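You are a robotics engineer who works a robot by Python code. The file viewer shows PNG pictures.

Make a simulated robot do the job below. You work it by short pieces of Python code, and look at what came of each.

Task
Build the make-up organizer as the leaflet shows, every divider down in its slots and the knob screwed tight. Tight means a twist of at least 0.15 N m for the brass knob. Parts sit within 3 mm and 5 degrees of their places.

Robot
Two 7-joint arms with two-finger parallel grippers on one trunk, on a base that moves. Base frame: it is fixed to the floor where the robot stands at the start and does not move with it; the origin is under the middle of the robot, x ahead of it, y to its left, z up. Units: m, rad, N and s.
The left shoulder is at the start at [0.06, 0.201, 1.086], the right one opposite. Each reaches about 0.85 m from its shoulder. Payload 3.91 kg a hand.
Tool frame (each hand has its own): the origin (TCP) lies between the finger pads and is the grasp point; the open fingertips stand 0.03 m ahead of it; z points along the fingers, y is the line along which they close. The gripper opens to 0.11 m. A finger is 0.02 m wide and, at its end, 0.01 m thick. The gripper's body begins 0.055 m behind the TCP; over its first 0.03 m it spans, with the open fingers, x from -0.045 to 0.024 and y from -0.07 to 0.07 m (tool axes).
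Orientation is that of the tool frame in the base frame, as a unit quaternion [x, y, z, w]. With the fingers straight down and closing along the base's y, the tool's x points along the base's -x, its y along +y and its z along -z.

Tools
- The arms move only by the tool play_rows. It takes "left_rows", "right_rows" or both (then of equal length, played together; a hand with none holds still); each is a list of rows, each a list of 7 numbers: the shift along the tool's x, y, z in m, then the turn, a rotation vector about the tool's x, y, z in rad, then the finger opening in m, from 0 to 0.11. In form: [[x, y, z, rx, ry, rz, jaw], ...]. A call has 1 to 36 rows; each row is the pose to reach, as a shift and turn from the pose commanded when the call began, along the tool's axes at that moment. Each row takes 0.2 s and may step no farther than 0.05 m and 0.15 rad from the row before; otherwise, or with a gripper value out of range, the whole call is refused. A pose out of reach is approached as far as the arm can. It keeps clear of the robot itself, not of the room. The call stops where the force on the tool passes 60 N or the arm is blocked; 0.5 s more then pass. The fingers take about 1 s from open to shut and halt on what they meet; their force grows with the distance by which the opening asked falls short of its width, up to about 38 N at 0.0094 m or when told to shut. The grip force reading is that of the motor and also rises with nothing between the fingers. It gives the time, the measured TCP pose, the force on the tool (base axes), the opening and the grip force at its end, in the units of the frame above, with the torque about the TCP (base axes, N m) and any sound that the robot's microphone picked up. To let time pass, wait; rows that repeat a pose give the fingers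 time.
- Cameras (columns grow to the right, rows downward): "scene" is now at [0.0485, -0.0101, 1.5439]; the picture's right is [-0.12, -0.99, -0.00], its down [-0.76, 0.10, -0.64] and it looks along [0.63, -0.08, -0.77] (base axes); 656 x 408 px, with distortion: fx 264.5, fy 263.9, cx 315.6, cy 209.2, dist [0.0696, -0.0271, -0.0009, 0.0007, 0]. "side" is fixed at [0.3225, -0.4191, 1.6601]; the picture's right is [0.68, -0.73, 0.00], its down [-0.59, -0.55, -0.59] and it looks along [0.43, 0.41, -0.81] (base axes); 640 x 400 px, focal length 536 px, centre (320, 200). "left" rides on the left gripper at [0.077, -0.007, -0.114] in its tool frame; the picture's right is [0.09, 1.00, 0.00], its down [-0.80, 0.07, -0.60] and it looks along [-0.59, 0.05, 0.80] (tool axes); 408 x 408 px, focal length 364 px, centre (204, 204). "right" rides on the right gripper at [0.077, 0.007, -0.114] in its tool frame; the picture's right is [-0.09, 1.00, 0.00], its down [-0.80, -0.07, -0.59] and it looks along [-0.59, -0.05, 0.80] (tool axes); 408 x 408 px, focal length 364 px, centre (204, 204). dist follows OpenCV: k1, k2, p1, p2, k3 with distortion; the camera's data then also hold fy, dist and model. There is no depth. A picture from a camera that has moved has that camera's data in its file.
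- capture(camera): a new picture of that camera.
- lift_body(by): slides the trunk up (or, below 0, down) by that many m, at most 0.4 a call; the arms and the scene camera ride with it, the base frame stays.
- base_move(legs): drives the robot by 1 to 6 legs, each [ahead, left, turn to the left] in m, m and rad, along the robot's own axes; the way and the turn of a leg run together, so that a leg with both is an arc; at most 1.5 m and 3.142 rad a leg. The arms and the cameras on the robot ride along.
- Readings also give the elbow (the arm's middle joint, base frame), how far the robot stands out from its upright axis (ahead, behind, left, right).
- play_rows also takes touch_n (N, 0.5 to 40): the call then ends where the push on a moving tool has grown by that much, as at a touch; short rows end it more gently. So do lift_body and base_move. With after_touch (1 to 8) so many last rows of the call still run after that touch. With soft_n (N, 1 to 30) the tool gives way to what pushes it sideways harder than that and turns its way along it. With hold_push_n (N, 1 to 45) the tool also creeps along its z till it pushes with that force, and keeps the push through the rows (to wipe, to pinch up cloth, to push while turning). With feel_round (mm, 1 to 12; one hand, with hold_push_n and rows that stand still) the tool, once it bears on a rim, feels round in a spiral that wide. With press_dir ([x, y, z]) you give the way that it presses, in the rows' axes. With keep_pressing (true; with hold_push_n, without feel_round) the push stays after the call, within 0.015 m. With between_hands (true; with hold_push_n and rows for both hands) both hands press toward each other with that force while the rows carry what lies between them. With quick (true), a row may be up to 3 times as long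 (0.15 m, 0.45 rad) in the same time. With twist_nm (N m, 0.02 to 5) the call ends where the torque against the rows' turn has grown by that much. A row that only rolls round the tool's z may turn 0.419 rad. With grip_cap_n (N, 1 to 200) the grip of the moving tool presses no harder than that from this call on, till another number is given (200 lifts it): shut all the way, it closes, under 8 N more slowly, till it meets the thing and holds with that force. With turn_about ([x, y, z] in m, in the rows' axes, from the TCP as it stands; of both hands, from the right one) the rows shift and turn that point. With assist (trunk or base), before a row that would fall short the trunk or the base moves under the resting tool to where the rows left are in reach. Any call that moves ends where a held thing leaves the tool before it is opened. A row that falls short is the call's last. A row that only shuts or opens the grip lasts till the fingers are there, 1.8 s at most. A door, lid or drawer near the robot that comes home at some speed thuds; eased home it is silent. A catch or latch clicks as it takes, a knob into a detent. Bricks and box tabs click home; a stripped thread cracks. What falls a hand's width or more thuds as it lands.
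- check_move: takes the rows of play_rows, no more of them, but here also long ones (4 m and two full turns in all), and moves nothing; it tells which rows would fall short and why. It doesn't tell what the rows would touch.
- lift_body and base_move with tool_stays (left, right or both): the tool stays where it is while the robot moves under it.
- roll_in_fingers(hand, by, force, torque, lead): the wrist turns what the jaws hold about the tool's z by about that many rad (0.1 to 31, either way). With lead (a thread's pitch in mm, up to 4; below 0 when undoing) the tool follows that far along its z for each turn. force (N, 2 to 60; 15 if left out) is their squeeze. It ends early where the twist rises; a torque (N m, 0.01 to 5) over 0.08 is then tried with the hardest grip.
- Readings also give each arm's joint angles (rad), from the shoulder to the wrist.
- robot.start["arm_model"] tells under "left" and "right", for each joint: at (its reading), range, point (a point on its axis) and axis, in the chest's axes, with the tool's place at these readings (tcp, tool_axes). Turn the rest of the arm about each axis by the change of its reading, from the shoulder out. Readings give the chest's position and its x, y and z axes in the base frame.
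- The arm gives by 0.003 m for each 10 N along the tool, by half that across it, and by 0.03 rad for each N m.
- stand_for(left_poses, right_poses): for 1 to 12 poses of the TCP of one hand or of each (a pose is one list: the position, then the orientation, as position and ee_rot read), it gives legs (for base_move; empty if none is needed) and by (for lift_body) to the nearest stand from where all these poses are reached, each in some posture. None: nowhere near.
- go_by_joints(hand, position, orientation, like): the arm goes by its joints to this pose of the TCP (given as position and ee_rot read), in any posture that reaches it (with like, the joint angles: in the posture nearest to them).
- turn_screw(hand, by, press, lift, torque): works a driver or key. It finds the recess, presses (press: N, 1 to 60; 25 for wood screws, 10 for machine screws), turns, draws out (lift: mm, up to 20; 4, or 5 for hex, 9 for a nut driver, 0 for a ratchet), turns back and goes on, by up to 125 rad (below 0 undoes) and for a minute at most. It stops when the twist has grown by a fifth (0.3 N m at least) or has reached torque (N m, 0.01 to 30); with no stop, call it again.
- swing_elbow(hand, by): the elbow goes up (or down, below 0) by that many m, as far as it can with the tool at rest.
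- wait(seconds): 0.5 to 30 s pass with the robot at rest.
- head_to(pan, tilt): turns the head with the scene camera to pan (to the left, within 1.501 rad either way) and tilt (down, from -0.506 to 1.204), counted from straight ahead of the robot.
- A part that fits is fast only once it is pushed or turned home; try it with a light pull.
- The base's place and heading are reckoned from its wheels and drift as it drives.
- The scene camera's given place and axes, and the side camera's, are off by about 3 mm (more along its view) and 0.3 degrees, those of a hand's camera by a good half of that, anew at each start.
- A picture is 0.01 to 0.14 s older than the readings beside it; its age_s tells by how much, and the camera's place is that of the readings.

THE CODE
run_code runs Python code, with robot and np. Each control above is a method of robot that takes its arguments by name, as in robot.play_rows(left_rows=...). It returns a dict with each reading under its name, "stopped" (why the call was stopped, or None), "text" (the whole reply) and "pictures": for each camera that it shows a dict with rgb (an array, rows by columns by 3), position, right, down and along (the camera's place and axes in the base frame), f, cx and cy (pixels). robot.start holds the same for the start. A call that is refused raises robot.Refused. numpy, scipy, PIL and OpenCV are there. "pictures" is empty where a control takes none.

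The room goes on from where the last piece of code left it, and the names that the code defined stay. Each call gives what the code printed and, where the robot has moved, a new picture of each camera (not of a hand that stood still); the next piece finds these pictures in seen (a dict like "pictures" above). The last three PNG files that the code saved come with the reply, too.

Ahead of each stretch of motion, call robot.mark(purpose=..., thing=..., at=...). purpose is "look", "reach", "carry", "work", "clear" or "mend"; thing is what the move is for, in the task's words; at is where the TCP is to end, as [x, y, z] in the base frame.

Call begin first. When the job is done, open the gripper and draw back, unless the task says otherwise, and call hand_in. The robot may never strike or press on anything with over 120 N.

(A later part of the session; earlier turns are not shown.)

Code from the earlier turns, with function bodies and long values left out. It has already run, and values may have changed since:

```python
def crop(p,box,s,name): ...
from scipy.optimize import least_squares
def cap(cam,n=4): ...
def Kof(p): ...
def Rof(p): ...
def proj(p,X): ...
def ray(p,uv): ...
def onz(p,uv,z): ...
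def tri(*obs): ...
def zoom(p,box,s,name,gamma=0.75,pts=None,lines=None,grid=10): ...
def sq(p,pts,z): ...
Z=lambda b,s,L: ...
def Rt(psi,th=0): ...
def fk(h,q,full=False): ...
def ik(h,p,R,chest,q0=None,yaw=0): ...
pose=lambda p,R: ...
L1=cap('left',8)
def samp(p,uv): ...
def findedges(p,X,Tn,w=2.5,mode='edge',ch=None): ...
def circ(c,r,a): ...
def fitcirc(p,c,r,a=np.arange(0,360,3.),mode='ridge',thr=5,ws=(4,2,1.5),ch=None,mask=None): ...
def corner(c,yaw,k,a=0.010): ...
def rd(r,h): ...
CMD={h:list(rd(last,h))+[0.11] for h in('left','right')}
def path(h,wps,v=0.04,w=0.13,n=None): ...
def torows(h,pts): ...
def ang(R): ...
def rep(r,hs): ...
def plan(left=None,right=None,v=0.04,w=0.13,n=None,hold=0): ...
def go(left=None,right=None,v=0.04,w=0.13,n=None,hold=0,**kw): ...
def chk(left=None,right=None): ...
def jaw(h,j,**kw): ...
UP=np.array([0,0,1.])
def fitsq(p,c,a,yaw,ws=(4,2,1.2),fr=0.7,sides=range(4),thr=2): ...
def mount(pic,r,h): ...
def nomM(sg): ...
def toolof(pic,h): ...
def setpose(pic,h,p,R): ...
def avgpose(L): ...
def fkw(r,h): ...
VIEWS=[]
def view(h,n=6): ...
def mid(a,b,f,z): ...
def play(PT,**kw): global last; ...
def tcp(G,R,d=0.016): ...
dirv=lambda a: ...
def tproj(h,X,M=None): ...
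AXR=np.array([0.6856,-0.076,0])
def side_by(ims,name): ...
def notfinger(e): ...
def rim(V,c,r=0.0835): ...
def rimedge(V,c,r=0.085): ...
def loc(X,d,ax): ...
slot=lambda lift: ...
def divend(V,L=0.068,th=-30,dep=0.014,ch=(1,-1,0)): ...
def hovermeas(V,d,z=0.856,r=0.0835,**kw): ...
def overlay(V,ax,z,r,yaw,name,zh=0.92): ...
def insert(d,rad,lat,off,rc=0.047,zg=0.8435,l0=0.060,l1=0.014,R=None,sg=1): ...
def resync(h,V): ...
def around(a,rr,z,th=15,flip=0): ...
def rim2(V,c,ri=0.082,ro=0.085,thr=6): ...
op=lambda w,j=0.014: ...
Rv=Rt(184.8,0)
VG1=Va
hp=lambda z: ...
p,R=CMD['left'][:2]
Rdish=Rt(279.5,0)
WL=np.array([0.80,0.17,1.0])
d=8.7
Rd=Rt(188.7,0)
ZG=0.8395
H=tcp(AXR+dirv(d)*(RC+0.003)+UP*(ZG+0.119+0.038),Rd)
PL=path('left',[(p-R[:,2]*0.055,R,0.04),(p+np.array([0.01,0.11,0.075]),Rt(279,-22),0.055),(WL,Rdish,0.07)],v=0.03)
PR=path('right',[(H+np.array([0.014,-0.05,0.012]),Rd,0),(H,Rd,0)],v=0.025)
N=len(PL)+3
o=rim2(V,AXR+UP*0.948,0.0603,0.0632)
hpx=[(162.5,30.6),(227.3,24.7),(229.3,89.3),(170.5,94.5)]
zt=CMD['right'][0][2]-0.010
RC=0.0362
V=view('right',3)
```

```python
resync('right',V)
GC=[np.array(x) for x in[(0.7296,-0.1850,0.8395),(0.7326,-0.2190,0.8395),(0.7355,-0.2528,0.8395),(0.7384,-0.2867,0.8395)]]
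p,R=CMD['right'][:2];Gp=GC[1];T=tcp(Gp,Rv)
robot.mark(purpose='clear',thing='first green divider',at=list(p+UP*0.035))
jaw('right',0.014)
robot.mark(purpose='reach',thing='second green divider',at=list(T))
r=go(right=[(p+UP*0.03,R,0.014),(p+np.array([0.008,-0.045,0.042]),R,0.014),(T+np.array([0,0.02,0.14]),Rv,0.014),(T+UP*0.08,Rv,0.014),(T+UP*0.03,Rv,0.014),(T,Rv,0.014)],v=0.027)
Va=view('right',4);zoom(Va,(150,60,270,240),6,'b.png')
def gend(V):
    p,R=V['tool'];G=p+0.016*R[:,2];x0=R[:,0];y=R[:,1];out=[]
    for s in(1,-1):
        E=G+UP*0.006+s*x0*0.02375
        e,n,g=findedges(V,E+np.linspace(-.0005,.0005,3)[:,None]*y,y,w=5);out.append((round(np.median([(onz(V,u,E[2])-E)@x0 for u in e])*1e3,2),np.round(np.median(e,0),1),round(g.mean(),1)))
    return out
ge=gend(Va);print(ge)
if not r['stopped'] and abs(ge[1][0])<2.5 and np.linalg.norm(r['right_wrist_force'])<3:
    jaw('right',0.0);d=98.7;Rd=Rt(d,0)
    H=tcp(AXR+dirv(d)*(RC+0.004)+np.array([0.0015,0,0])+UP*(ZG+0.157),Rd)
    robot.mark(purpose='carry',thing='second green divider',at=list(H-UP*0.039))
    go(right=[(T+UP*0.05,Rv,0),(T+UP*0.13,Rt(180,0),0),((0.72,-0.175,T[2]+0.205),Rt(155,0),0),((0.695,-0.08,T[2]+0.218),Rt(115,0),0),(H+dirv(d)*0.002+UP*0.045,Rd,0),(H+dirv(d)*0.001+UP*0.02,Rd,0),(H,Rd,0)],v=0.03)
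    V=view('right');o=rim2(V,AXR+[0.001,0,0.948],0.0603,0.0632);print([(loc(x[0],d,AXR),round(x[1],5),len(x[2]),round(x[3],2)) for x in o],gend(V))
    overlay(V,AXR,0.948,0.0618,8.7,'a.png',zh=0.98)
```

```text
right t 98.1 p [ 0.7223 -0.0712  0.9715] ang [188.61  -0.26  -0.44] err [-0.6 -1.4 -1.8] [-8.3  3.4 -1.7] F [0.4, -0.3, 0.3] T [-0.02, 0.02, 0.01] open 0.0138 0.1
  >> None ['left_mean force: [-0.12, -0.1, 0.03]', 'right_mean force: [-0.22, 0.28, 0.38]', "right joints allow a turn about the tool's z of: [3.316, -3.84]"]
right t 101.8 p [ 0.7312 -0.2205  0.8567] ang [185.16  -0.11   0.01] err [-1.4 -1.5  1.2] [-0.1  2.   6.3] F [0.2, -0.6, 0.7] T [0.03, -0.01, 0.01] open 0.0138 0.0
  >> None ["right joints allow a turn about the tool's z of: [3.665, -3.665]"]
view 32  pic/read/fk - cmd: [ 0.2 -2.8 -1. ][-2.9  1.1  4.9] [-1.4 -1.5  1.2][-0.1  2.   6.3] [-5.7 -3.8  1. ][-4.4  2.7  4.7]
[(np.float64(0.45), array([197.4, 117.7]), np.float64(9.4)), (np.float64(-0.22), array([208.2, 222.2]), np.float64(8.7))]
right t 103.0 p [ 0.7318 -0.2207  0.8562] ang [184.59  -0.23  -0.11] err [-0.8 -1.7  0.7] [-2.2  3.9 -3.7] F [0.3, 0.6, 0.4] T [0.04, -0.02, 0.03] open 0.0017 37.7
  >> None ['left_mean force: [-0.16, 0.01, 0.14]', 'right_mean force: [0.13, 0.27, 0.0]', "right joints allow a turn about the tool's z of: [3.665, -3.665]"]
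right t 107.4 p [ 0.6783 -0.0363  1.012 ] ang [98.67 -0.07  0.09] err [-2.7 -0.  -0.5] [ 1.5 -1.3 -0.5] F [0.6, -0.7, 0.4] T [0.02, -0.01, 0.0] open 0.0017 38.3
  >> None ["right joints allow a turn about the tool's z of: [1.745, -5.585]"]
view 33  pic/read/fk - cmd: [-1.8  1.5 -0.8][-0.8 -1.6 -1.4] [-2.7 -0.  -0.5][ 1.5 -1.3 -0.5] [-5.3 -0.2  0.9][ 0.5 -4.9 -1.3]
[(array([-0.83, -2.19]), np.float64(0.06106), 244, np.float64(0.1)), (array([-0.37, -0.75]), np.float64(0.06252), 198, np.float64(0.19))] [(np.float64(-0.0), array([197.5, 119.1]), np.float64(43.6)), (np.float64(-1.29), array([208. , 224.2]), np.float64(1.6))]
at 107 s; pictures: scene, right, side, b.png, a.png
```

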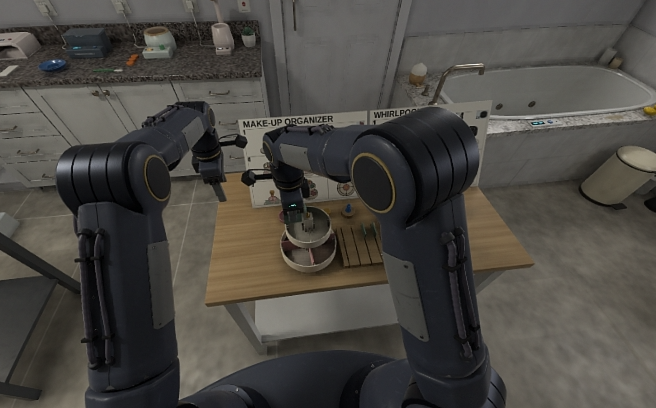

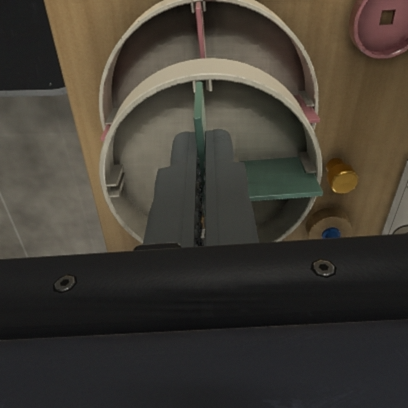

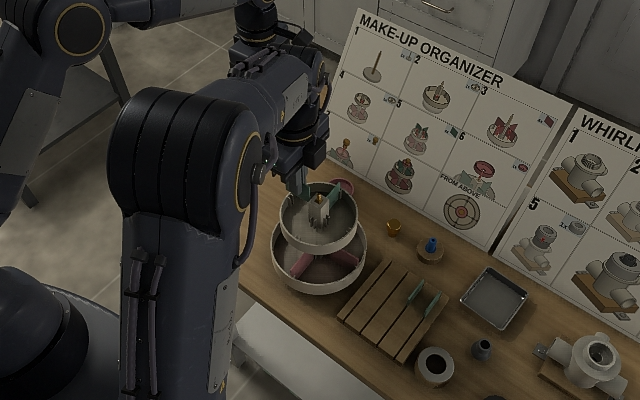

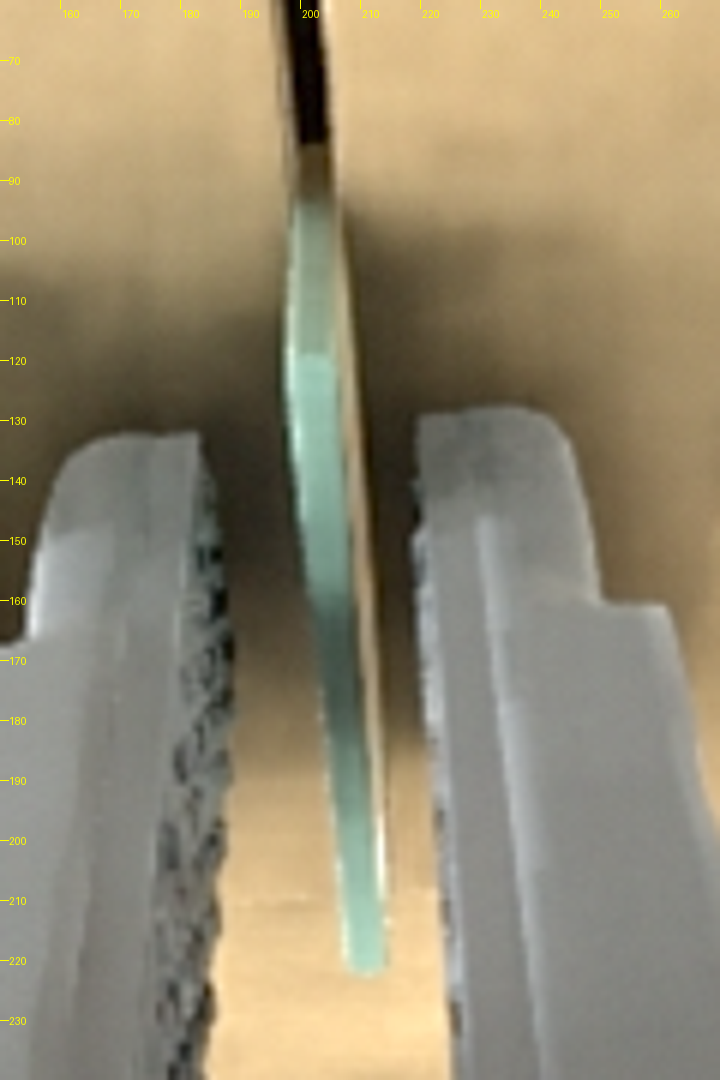

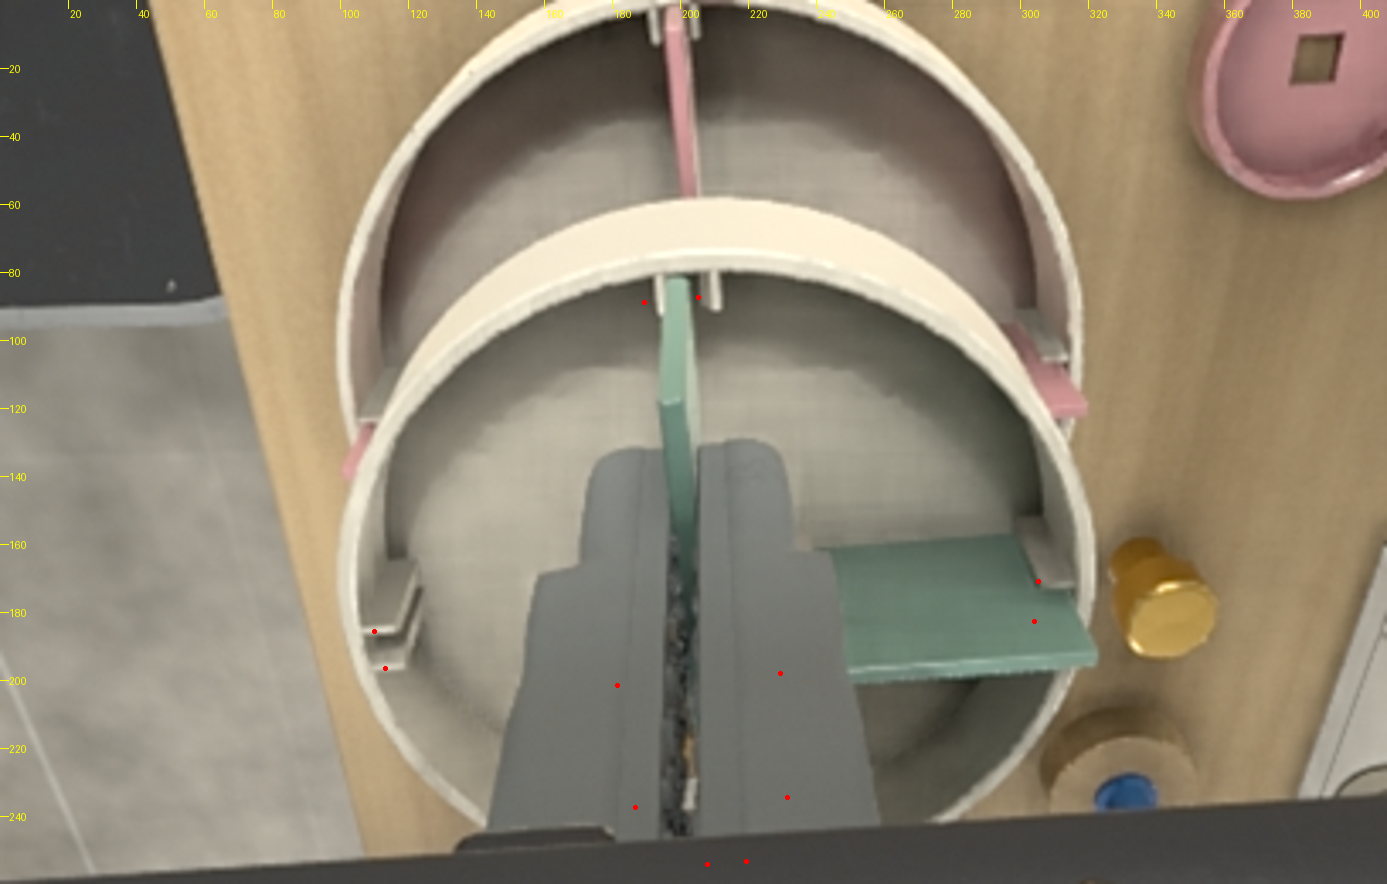

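```python
def rimfull(V,c0,z=0.948,ri=0.0603,ro=0.0631):
    c=np.array([c0[0],c0[1],z]);a=np.arange(0,360,1.5)
    c=fitcirc(V,c,(ri+ro)/2,a=a,mask=notfinger,ws=(5,3,2))[0]
    for w in(1.8,1.4,1.2):
        E=[]
        for r0 in(ri,ro):
            e,n,g=findedges(V,*circ(c,r0,a),w=w);ok=(g>8)&notfinger(e);E.append(np.array([ray(V,u) for u in e[ok]]))
        def f(v):
            out=[]
            for D,r0 in zip(E,(ri,ro)):
                X=V['position']+D*((v[2]-V['position'][2])/D[:,2])[:,None];out.append((np.hypot(X[:,0]-v[0],X[:,1]-v[1])-r0)*1e3)
            return np.concatenate(out)
        s=least_squares(f,c,loss='cauchy',f_scale=0.25,x_scale=1e-3);c=s.x
    return c,len(s.fun),round(np.median(abs(s.fun)),3)
c=rimfull(V,AXR+[0.002,0,0]);print(c,loc(c[0],d,AXR))
for i in(30,31):
    c_=rimfull(VIEWS[i],AXR+[0.002,0,0]);print(i,c_,loc(c_[0],8.7,AXR))
print([loc(onz(V,u,c[0][2]),d,AXR) for u in[(194,86),(210.2,85),(202,79.6),(110.5,185.2),(114,196.2),(310,172)]])
def lenfit(Va,u1,u2,L=0.0474):
    zs=np.arange(0.842,0.85,0.0001);e=[abs(np.linalg.norm(onz(Va,u1,z)-onz(Va,u2,z))-L) for z in zs];z=zs[np.argmin(e)]
    p,R=Va['tool'];return z,R.T@((onz(Va,u1,z)+onz(Va,u2,z))/2-p)*1e3
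print(lenfit(Va,(201.7,118.9),(210.9,222.2)),lenfit(VG1,(200,120.3),(209.8,222.8)))
zt=CMD['right'][0][2]-0.010
print(loc(onz(V,(197.6,118.2),zt),d,AXR),[loc(onz(V,(199.3,81.8),zt-hh),d,AXR) for hh in(0.042,0.043,0.044)])
zoom(V,(170,55,235,140),12,'a.png',grid=5)
```

```text
(array([ 0.6877, -0.0751,  0.9501]), 293, np.float64(0.135)) [ 0.53 -2.22]
30 (array([ 0.6883, -0.0756,  0.9473]), 132, np.float64(0.152)) [2.69 0.04]
31 (array([ 0.6878, -0.0759,  0.9473]), 144, np.float64(0.153)) [ 2.15 -0.26]
[array([58.28,  1.49]), array([58.08, -6.33]), array([60.99, -2.63]), array([ 5.48, 55.31]), array([-2.32, 55.11]), array([  4.44, -58.36])]
(np.float64(0.8463999999999995), array([0.3596, 1.383 , 9.1   ])) (np.float64(0.8459999999999995), array([-0.2733,  0.7887,  9.5   ]))
[64.04 -1.56] [array([63.4 , -1.67]), array([63.08, -1.63]), array([62.76, -1.59])]
at 107 s; pictures: a.png
```

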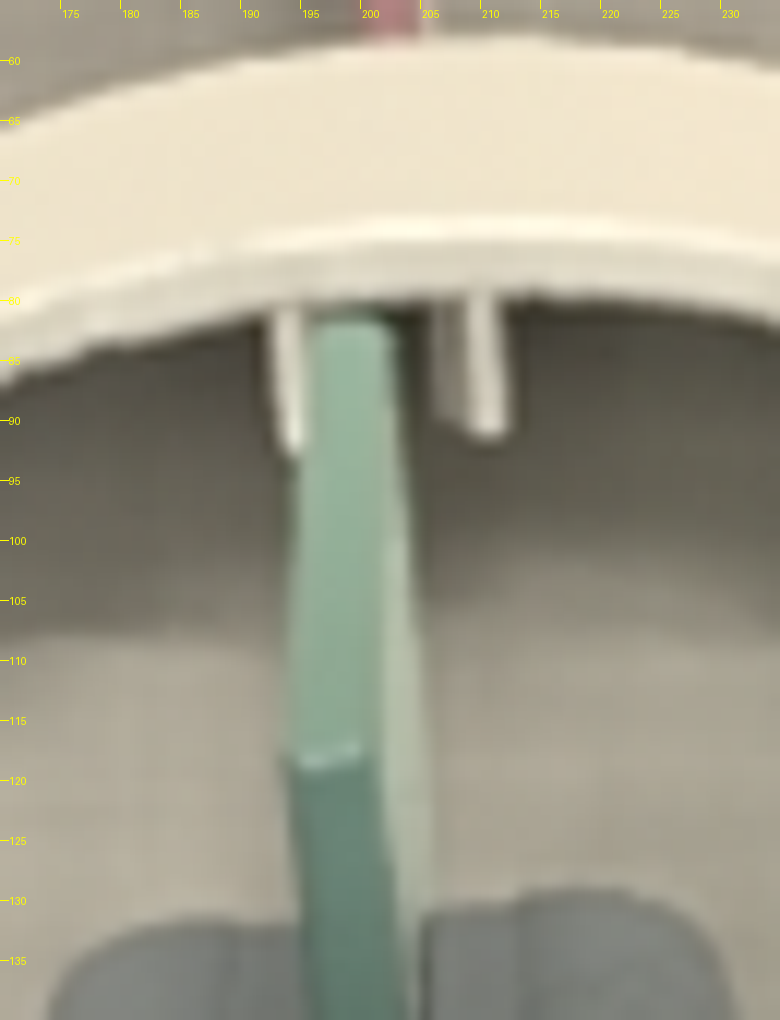

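```python
lift=insert(d,0.45,-2.35,0.0005,rc=RC,zg=ZG,l0=0.152,l1=0.114,sg=-1)
V=view('right',3);zoom(V,(0,0,408,260),3,'a.png',grid=20);c=rimfull(V,AXR+[0.002,0,0]);print(c,loc(c[0],d,AXR))
```

```text
right t 110.1 p [ 0.6809 -0.0403  0.9744] ang [98.67 -0.07  0.09] err [-1.6 -0.4  4.9] [ 1.5 -1.3 -0.5] F [0.5, 0.1, -0.1] T [0.02, 0.05, -0.05] open 0.0017 38.9
  >> stopped in row 11 (right hand): the force on the tool changed by as much as was asked; the commanded pose now lies on the row's line, as far along as the tool got ["right joints allow a turn about the tool's z of: [1.745, -5.585]", "stopped in row 11 (right hand): the force on the tool changed by as much as was asked; the commanded pose now lies on the row's line, as far along as the tool got"]
lift 0.1189
view 34  pic/read/fk - cmd: [-1.5 -0.1 -1.2][ 1.1 -1.  -1.8] [-1.6 -0.4  0. ][ 1.5 -1.3 -0.5] [-4.7 -2.4  0.7][-0.2 -2.7 -2.7]
(array([ 0.6875, -0.0741,  0.95  ]), 203, np.float64(0.199)) [ 1.63 -2.15]
at 110 s; pictures: scene, right, side, a.png
```

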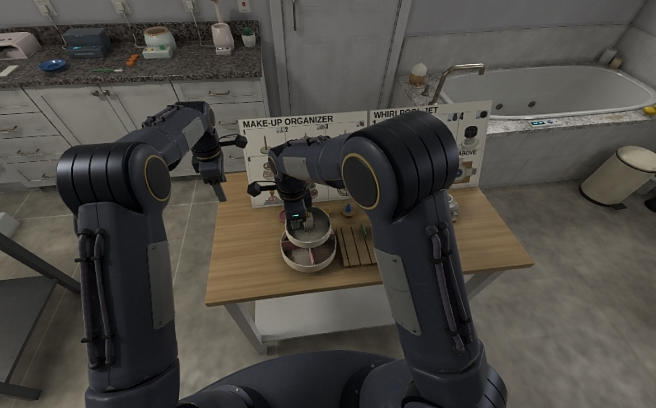

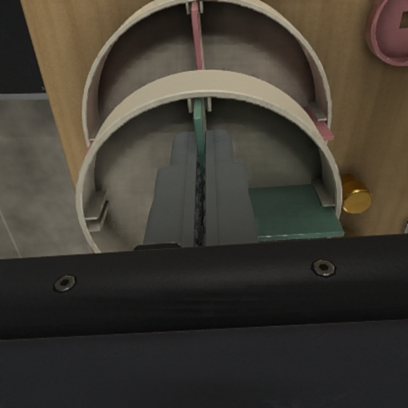

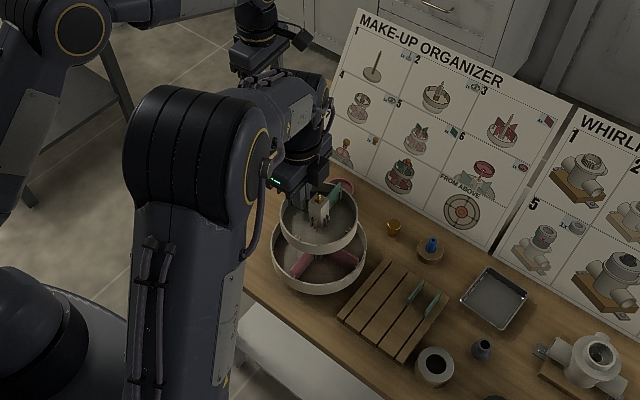

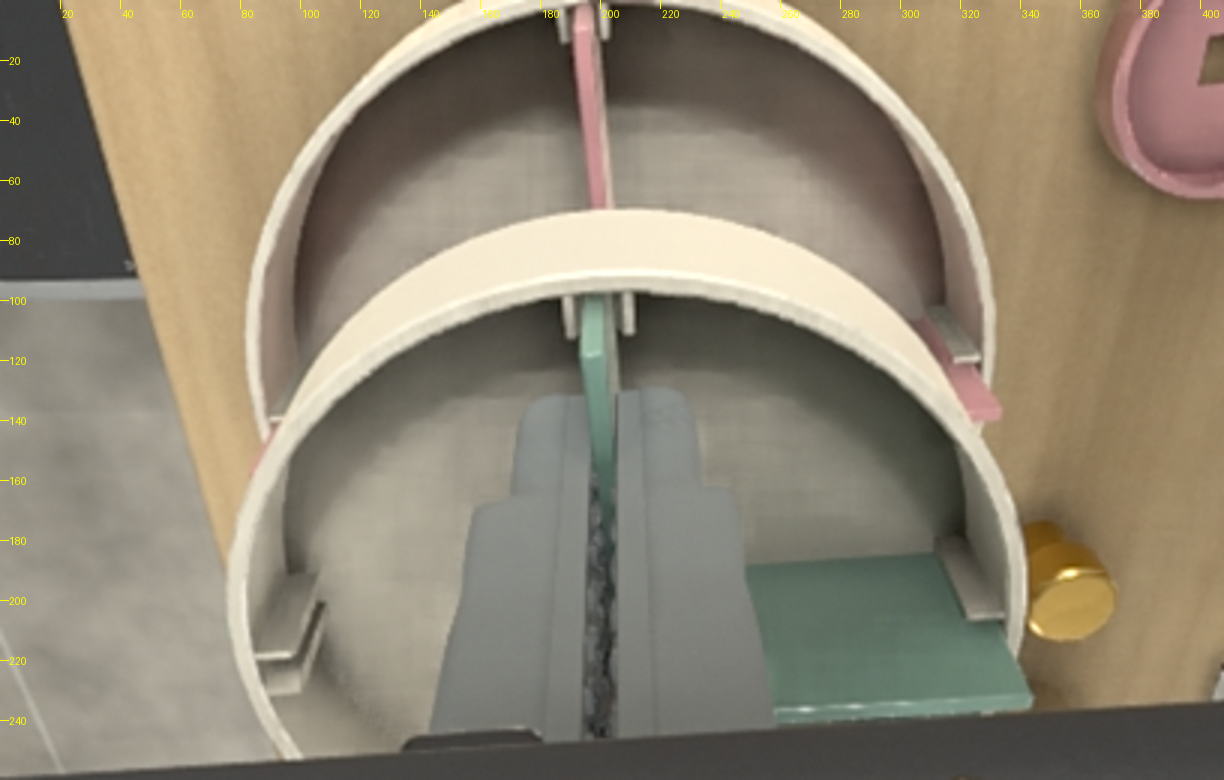

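```python
resync('right',V)
p,R=CMD['right'][:2];Gp=GC[2]+[0,0.0003,0];T=tcp(Gp,Rv)
robot.mark(purpose='clear',thing='second green divider',at=list(p+UP*0.06))
jaw('right',0.014)
robot.mark(purpose='reach',thing='third green divider',at=list(T))
r=go(right=[(p+UP*0.035,R,0.014),(p+np.array([0,0,0.068]),Rt(104,0),0.014),((0.70,-0.12,1.052),Rt(135,0),0.014),(T+np.array([-0.004,0.022,0.14]),Rt(175,0),0.014),(T+UP*0.07,Rv,0.014),(T+UP*0.03,Rv,0.014),(T,Rv,0.014)],v=0.03)
Va=view('right',4);zoom(Va,(150,60,270,240),6,'b.png')
ge=gend(Va);print(ge)
if not r['stopped'] and abs(ge[1][0])<2.5 and np.linalg.norm(r['right_wrist_force'])<3:
    jaw('right',0.0);d=188.7;Rd=Rt(d-0.2,0)
    H=tcp(AXR+dirv(d)*(RC+0.004)+np.array([0.0012,0.0007,0])+UP*(ZG+0.157),Rd)
    robot.mark(purpose='carry',thing='third green divider',at=list(H-UP*0.039))
    go(right=[(T+UP*0.05,Rv,0),(T+np.array([-0.02,0.008,0.125]),Rv,0),((0.66,-0.185,H[2]+0.012),Rd,0),(H+np.array([-0.001,-0.04,0.01]),Rd,0),(H,Rd,0)],v=0.03)
    V=view('right');c=rimfull(V,AXR+[0.001,0.001,0]);print(c,loc(c[0],d,AXR),gend(V))
    overlay(V,c[0]*[1,1,0],c[0][2],0.0618,8.5,'a.png',zh=0.98)
```

```text
right t 111.0 p [ 0.6809 -0.0401  0.974 ] ang [98.67 -0.07  0.09] err [-1.6 -0.2  0.2] [ 1.5 -1.3 -0.5] F [0.4, 0.0, 0.0] T [-0.02, 0.02, 0.03] open 0.0137 0.1
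  >> None ['left_mean force: [-0.02, 0.03, 0.28]', 'right_mean force: [-0.3, 0.03, -0.02]', "right joints allow a turn about the tool's z of: [1.745, -5.585]"]
right t 115.4 p [ 0.7338 -0.255   0.8548] ang [184.82  -0.12  -0.22] err [-1.7 -2.5 -0.7] [-4.1  1.8  0.3] F [0.7, 0.1, 0.2] T [-0.03, 0.04, -0.02] open 0.0137 0.0
  >> None ["right joints allow a turn about the tool's z of: [3.84, -3.665]"]
view 35  pic/read/fk - cmd: [-1.4 -1.9 -0.7][-4.2 -0.3 -2.3] [-1.7 -2.5 -0.7][-4.1  1.8  0.3] [-4.7 -2.8  1.7][-5.1  0.2 -0.2]
[(np.float64(0.04), array([197.5, 119. ]), np.float64(26.3)), (np.float64(-0.17), array([208.2, 222.1]), np.float64(16.8))]
right t 116.1 p [ 0.7337 -0.2551  0.855 ] ang [184.82  -0.24  -0.22] err [-1.8 -2.6 -0.5] [-4.2  3.8  0.3] F [-0.3, 0.1, -0.5] T [0.01, -0.02, 0.01] open 0.002 37.7
  >> None ['left_mean force: [0.03, 0.13, 0.07]', 'right_mean force: [-0.02, -0.16, -0.15]', "right joints allow a turn about the tool's z of: [3.84, -3.665]"]
right t 119.2 p [ 0.646  -0.0815  1.0119] ang [188.49  -0.03  -0.46] err [-1.1 -0.1 -0.6] [-8.  -0.6 -0.2] F [-0.8, -0.7, -0.1] T [-0.01, -0.04, 0.0] open 0.002 38.1
  >> None ["right joints allow a turn about the tool's z of: [3.491, -4.014]"]
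view 36  pic/read/fk - cmd: [-0.7  0.2  0.8][-4.8 -2.1 -0.8] [-1.1 -0.1 -0.6][-8.  -0.6 -0.2] [-4.7 -1.3  0.5][-4.9 -1.7 -0.1]
(array([ 0.6855, -0.0747,  0.9503]), 254, np.float64(0.148)) [-0.09 -1.29] [(np.float64(-0.34), array([197.5, 119.8]), np.float64(9.5)), (np.float64(1.56), array([208., 219.]), np.float64(2.3))]
at 119 s; pictures: scene, right, side, b.png, a.png
```

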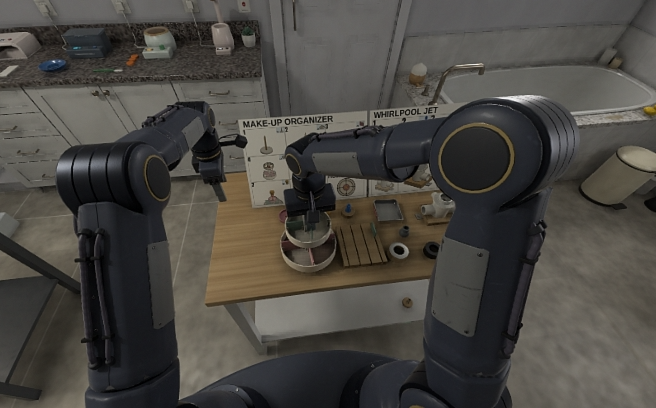

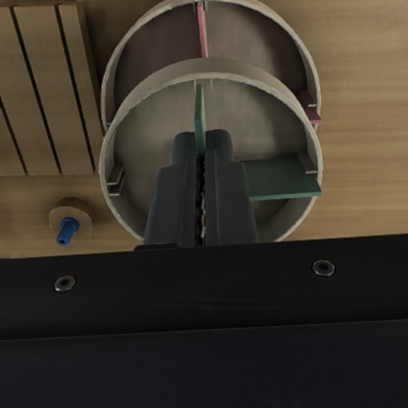

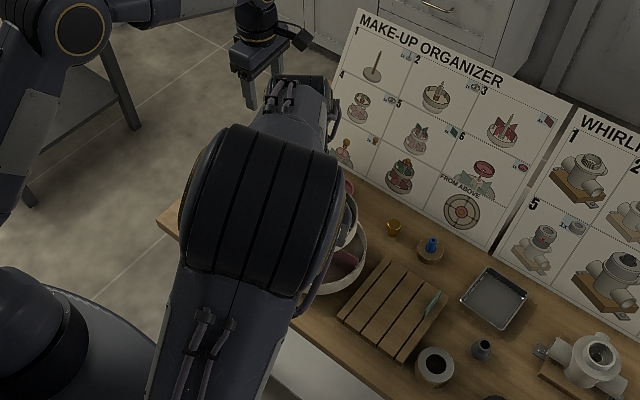

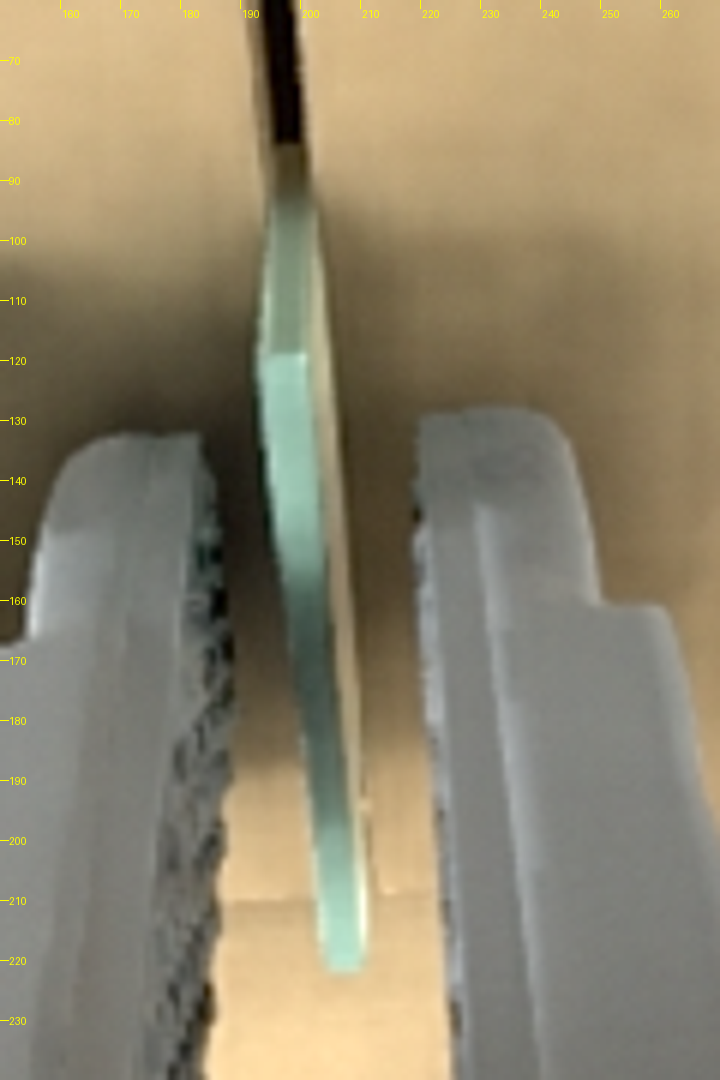

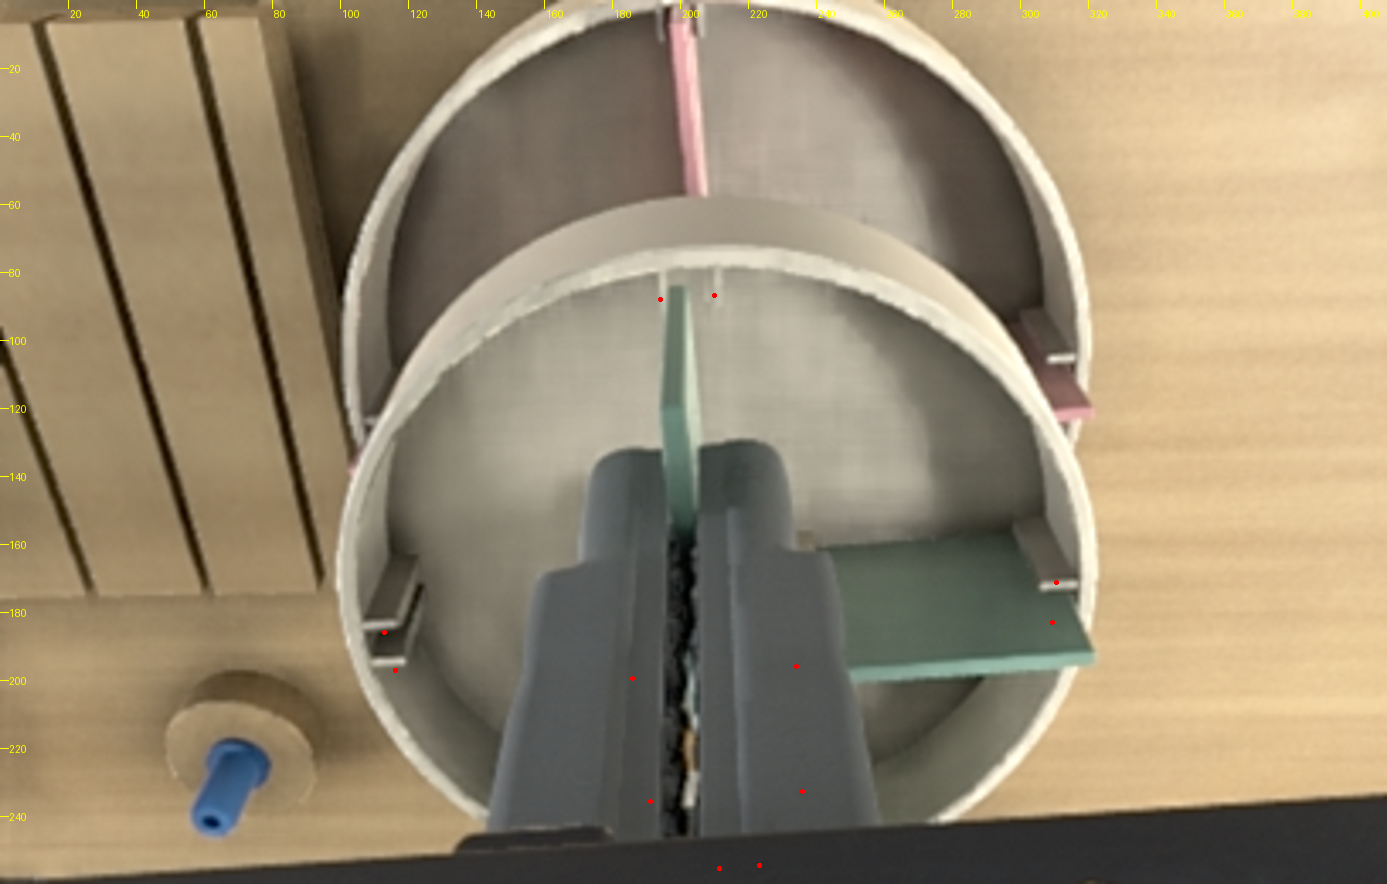

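```python
lift=insert(d,-0.1,-1.45,-0.0003,rc=RC,zg=ZG,l0=0.152,l1=0.114,sg=-1)
V=view('right',3);zoom(V,(60,40,350,250),3,'c.png',grid=20);c=rimfull(V,AXR+[0.0,0.001,0]);print(c,loc(c[0],d,AXR))
if lift<0.1205:
    resync('right',V)
    p,R=CMD['right'][:2];Gp=GC[3]+[0,0.0003,0];T=tcp(Gp,Rv)
    robot.mark(purpose='clear',thing='third green divider',at=list(p+UP*0.035))
    jaw('right',0.014)
    robot.mark(purpose='reach',thing='fourth green divider',at=list(T))
    r=go(right=[(p+UP*0.03,R,0.014),(p+np.array([0.002,-0.045,0.042]),R,0.014),((0.695,-0.225,0.99),Rv,0.014),(T+np.array([-0.003,0.004,0.065]),Rv,0.014),(T+UP*0.03,Rv,0.014),(T,Rv,0.014)],v=0.028)
    Va=view('right',4);zoom(Va,(150,60,270,240),6,'b.png')
    ge=gend(Va);print(ge)
    if not r['stopped'] and abs(ge[1][0])<2.5 and np.linalg.norm(r['right_wrist_force'])<3:
        jaw('right',0.0);d=278.7;Rd=Rt(d-0.6,0)
        H=tcp(AXR+dirv(d)*(RC+0.004)+np.array([0.001,0.0007,0])+UP*(ZG+0.157),Rd)
        robot.mark(purpose='carry',thing='fourth green divider',at=list(H-UP*0.039))
        go(right=[(T+UP*0.035,Rv,0),(T+np.array([-0.008,0.025,0.115]),Rt(210,0),0),((0.705,-0.18,H[2]+0.012),Rt(262,0),0),(H+dirv(d)*0.02+UP*0.008,Rd,0),(H,Rd,0)],v=0.03)
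        V=view('right');c=rimfull(V,AXR+[0.001,0.001,0]);print(c,loc(c[0],d,AXR),loc(H,d,AXR),gend(V))
        overlay(V,c[0]*[1,1,0],c[0][2],0.0618,8.1,'a.png',zh=0.98)
```

```text
right t 122.0 p [ 0.6481 -0.0801  0.9753] ang [188.38  -0.03  -0.46] err [-1.3 -0.   5.8] [-8.  -0.6 -2.2] F [-0.1, 0.9, -0.6] T [0.0, 0.01, 0.02] open 0.002 38.2
  >> stopped in row 11 (right hand): the force on the tool changed by as much as was asked; the commanded pose now lies on the row's line, as far along as the tool got ["right joints allow a turn about the tool's z of: [3.491, -4.014]", "stopped in row 11 (right hand): the force on the tool changed by as much as was asked; the commanded pose now lies on the row's line, as far along as the tool got"]
lift 0.1197999999999999
view 37  pic/read/fk - cmd: [-0.9  1.4 -1.6][-5.5  0.4 -3. ] [-1.3 -0.   0. ][-8.  -0.6 -2.2] [-4.1 -0.8 -0.2][-6.5 -2.  -1.3]
(array([ 0.6879, -0.0761,  0.9489]), 122, np.float64(0.12)) [-2.25  0.49]
right t 122.8 p [ 0.6479 -0.0803  0.975 ] ang [188.49  -0.15  -0.45] err [-1.5 -0.2  0.5] [-8.1  1.4 -0.2] F [-0.2, -0.7, 0.1] T [-0.01, 0.01, -0.01] open 0.014 0.2
  >> None ['left_mean force: [0.08, 0.07, 0.16]', 'right_mean force: [-0.04, -0.32, -0.18]', "right joints allow a turn about the tool's z of: [3.491, -4.014]"]
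right t 126.2 p [ 0.7367 -0.2883  0.8543] ang [184.93  -0.01  -0.34] err [-1.7 -1.9 -1.2] [-6.  -0.3  2.3] F [0.0, 0.4, 0.2] T [-0.01, -0.01, 0.0] open 0.014 0.0
  >> None ["right joints allow a turn about the tool's z of: [3.84, -3.491]"]
view 38  pic/read/fk - cmd: [-1.1 -0.9 -1.3][-5.3 -0.4  1.4] [-1.7 -1.9 -1.2][-6.  -0.3  2.3] [-5.4 -1.6 -0. ][-5.9 -0.7  3.2]
[(np.float64(-0.83), array([197.6, 121.2]), np.float64(23.6)), (np.float64(-1.24), array([208.3, 224. ]), np.float64(18.2))]
right t 127.0 p [ 0.7368 -0.2885  0.8546] ang [184.93  -0.13  -0.34] err [-1.6 -2.1 -0.9] [-6.1  1.7  2.3] F [-0.5, -0.2, -0.3] T [0.02, 0.01, -0.01] open 0.0018 38.4
  >> None ['left_mean force: [0.22, -0.01, -0.13]', 'right_mean force: [0.28, 0.0, 0.14]', "right joints allow a turn about the tool's z of: [3.84, -3.491]"]
right t 130.8 p [ 0.6901 -0.1152  1.0116] ang [278.03  -0.     0.  ] err [-2.6 -0.2 -0.9] [ 0.   0.  -1.3] F [-0.5, -0.6, -0.3] T [0.01, -0.02, 0.02] open 0.0018 38.0
  >> None ["right joints allow a turn about the tool's z of: [5.061, -2.269]"]
view 39  pic/read/fk - cmd: [-1.5 -0.8 -0.7][ 0.8 -0.1  0.5] [-2.6 -0.2 -0.9][ 0.   0.  -1.3] [-4.6 -1.8  1.1][-0.4 -2.4  0.6]
(array([ 0.687 , -0.0757,  0.9504]), 261, np.float64(0.23)) [-0.13  1.39] [39.66  1.09] [(np.float64(-1.29), array([197.7, 122.4]), np.float64(25.8)), (np.float64(-2.49), array([208.2, 226.3]), np.float64(1.4))]
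at 131 s; pictures: scene, right, side, c.png, b.png, a.png
```

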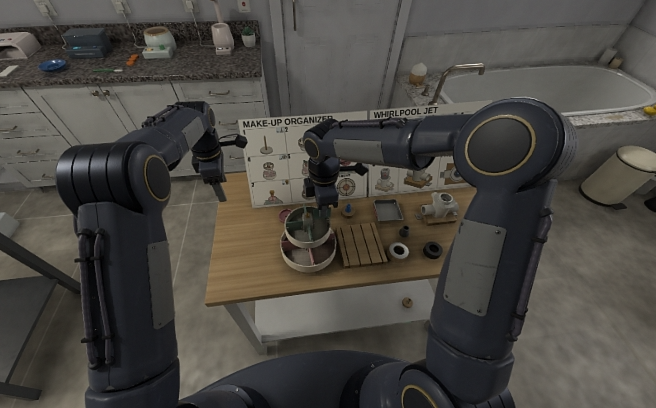

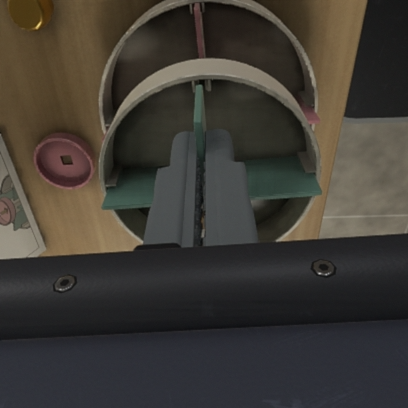

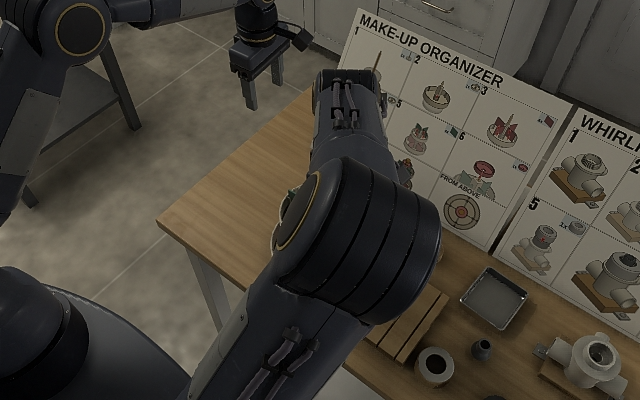

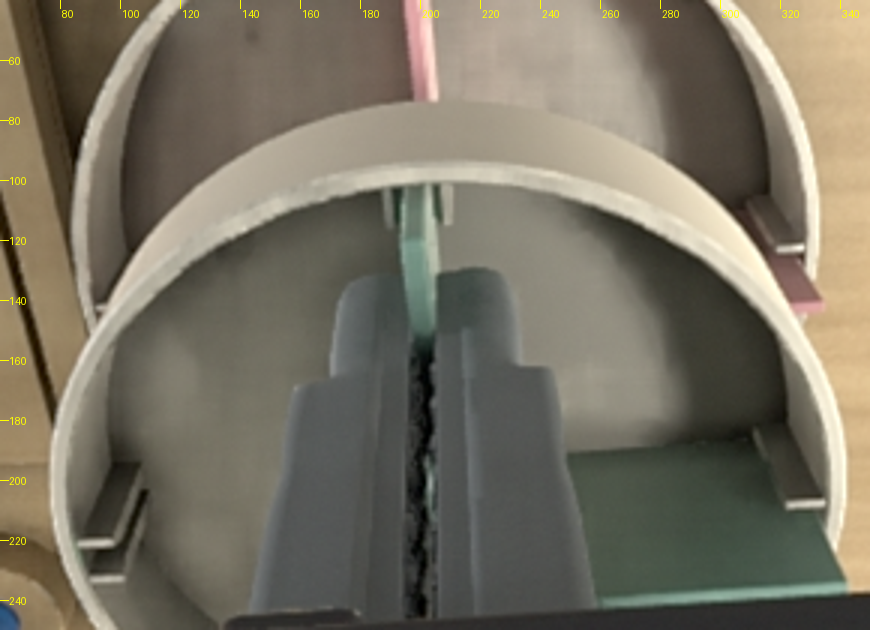

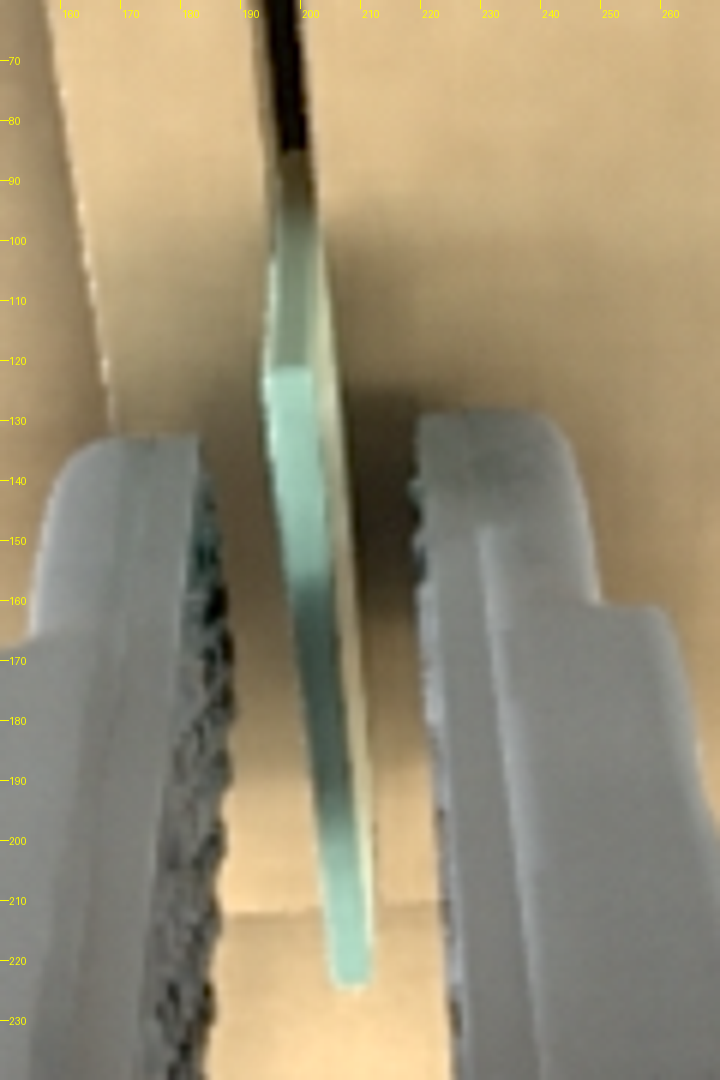

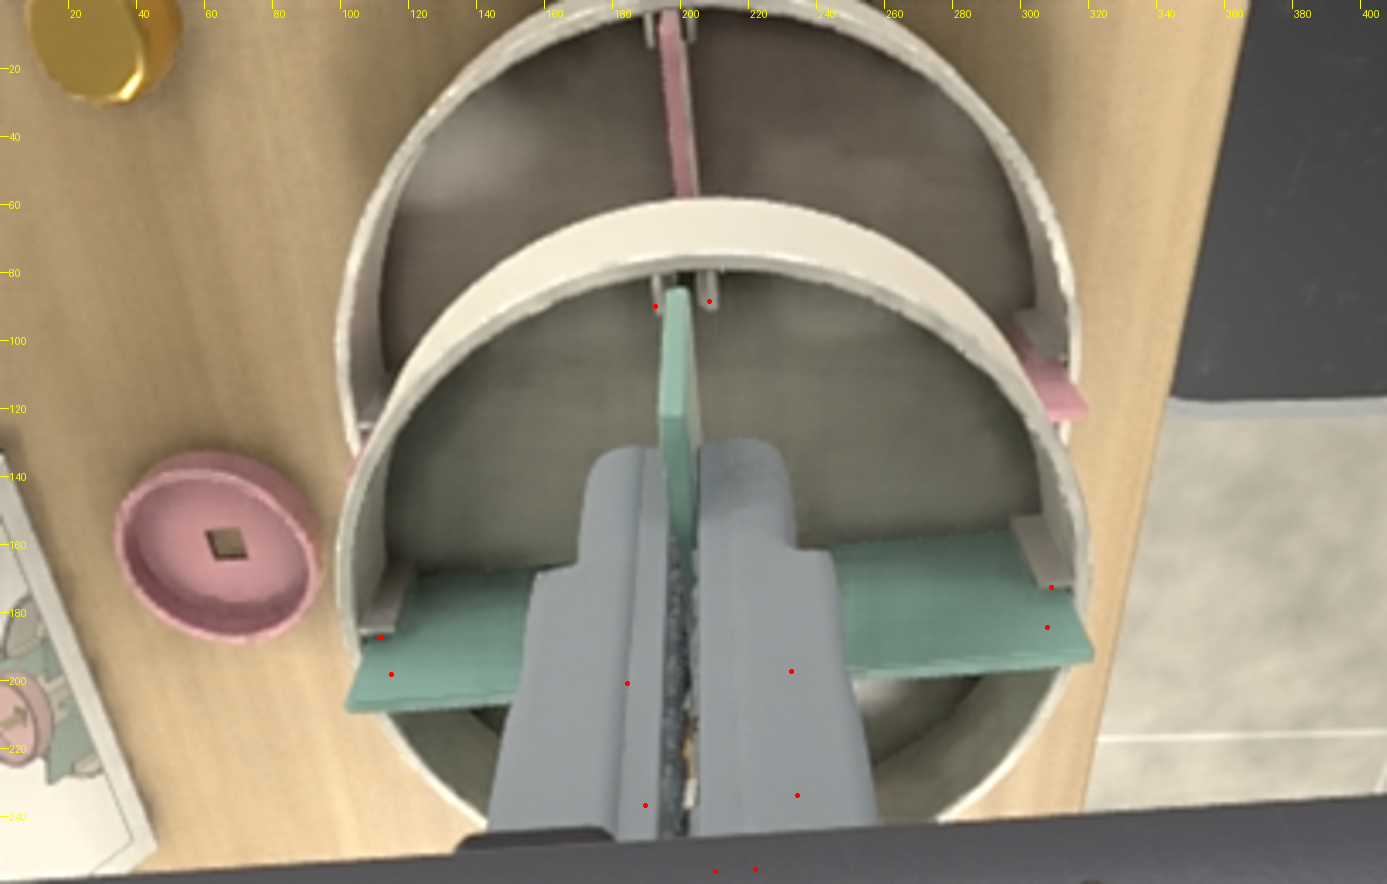

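```python
V39=V
lift=insert(d,-0.1,0.85,-0.0007,rc=RC,zg=ZG,l0=0.152,l1=0.114,sg=-1)
V=view('right',3);zoom(V,(60,40,350,250),3,'c.png',grid=20)
V28,V30,V33,V27,V29,V4=[VIEWS[i] for i in(28,30,33,27,29,4)]
ims=[zoom(V28,(275,120,325,175),9,'a.png'),zoom(V33,(315,145,365,200),9,'a.png'),zoom(VIEWS[18],(340,162,390,217),9,'a.png'),zoom(V29,(18,20,68,75),9,'a.png')];side_by(ims,'a.png')
ims=[zoom(V39,(28,125,100,195),9,'b.png'),zoom(V27,(22,168,94,238),9,'b.png'),zoom(L1,(96,136,168,206),9,'b.png')];side_by(ims,'b.png')
```

```text
right t 133.6 p [ 0.6912 -0.1117  0.9726] ang [277.95  -0.     0.  ] err [-0.8  0.5  3.1] [ 0.   0.  -2.6] F [0.1, 0.0, 0.6] T [-0.03, 0.01, 0.0] open 0.0018 37.9
  >> stopped in row 11 (right hand): the force on the tool changed by as much as was asked; the commanded pose now lies on the row's line, as far along as the tool got ["right joints allow a turn about the tool's z of: [5.061, -2.269]", "stopped in row 11 (right hand): the force on the tool changed by as much as was asked; the commanded pose now lies on the row's line, as far along as the tool got"]
lift 0.11709999999999998
view 40  pic/read/fk - cmd: [-0.5  0.5  0.1][ 2.6  0.1 -2.4] [-0.8  0.5  0. ][ 0.   0.  -2.6] [-4.4 -1.   1.2][-0.  -1.7 -0.2]
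at 134 s; pictures: scene, right, side, c.png, a.png, b.png
```

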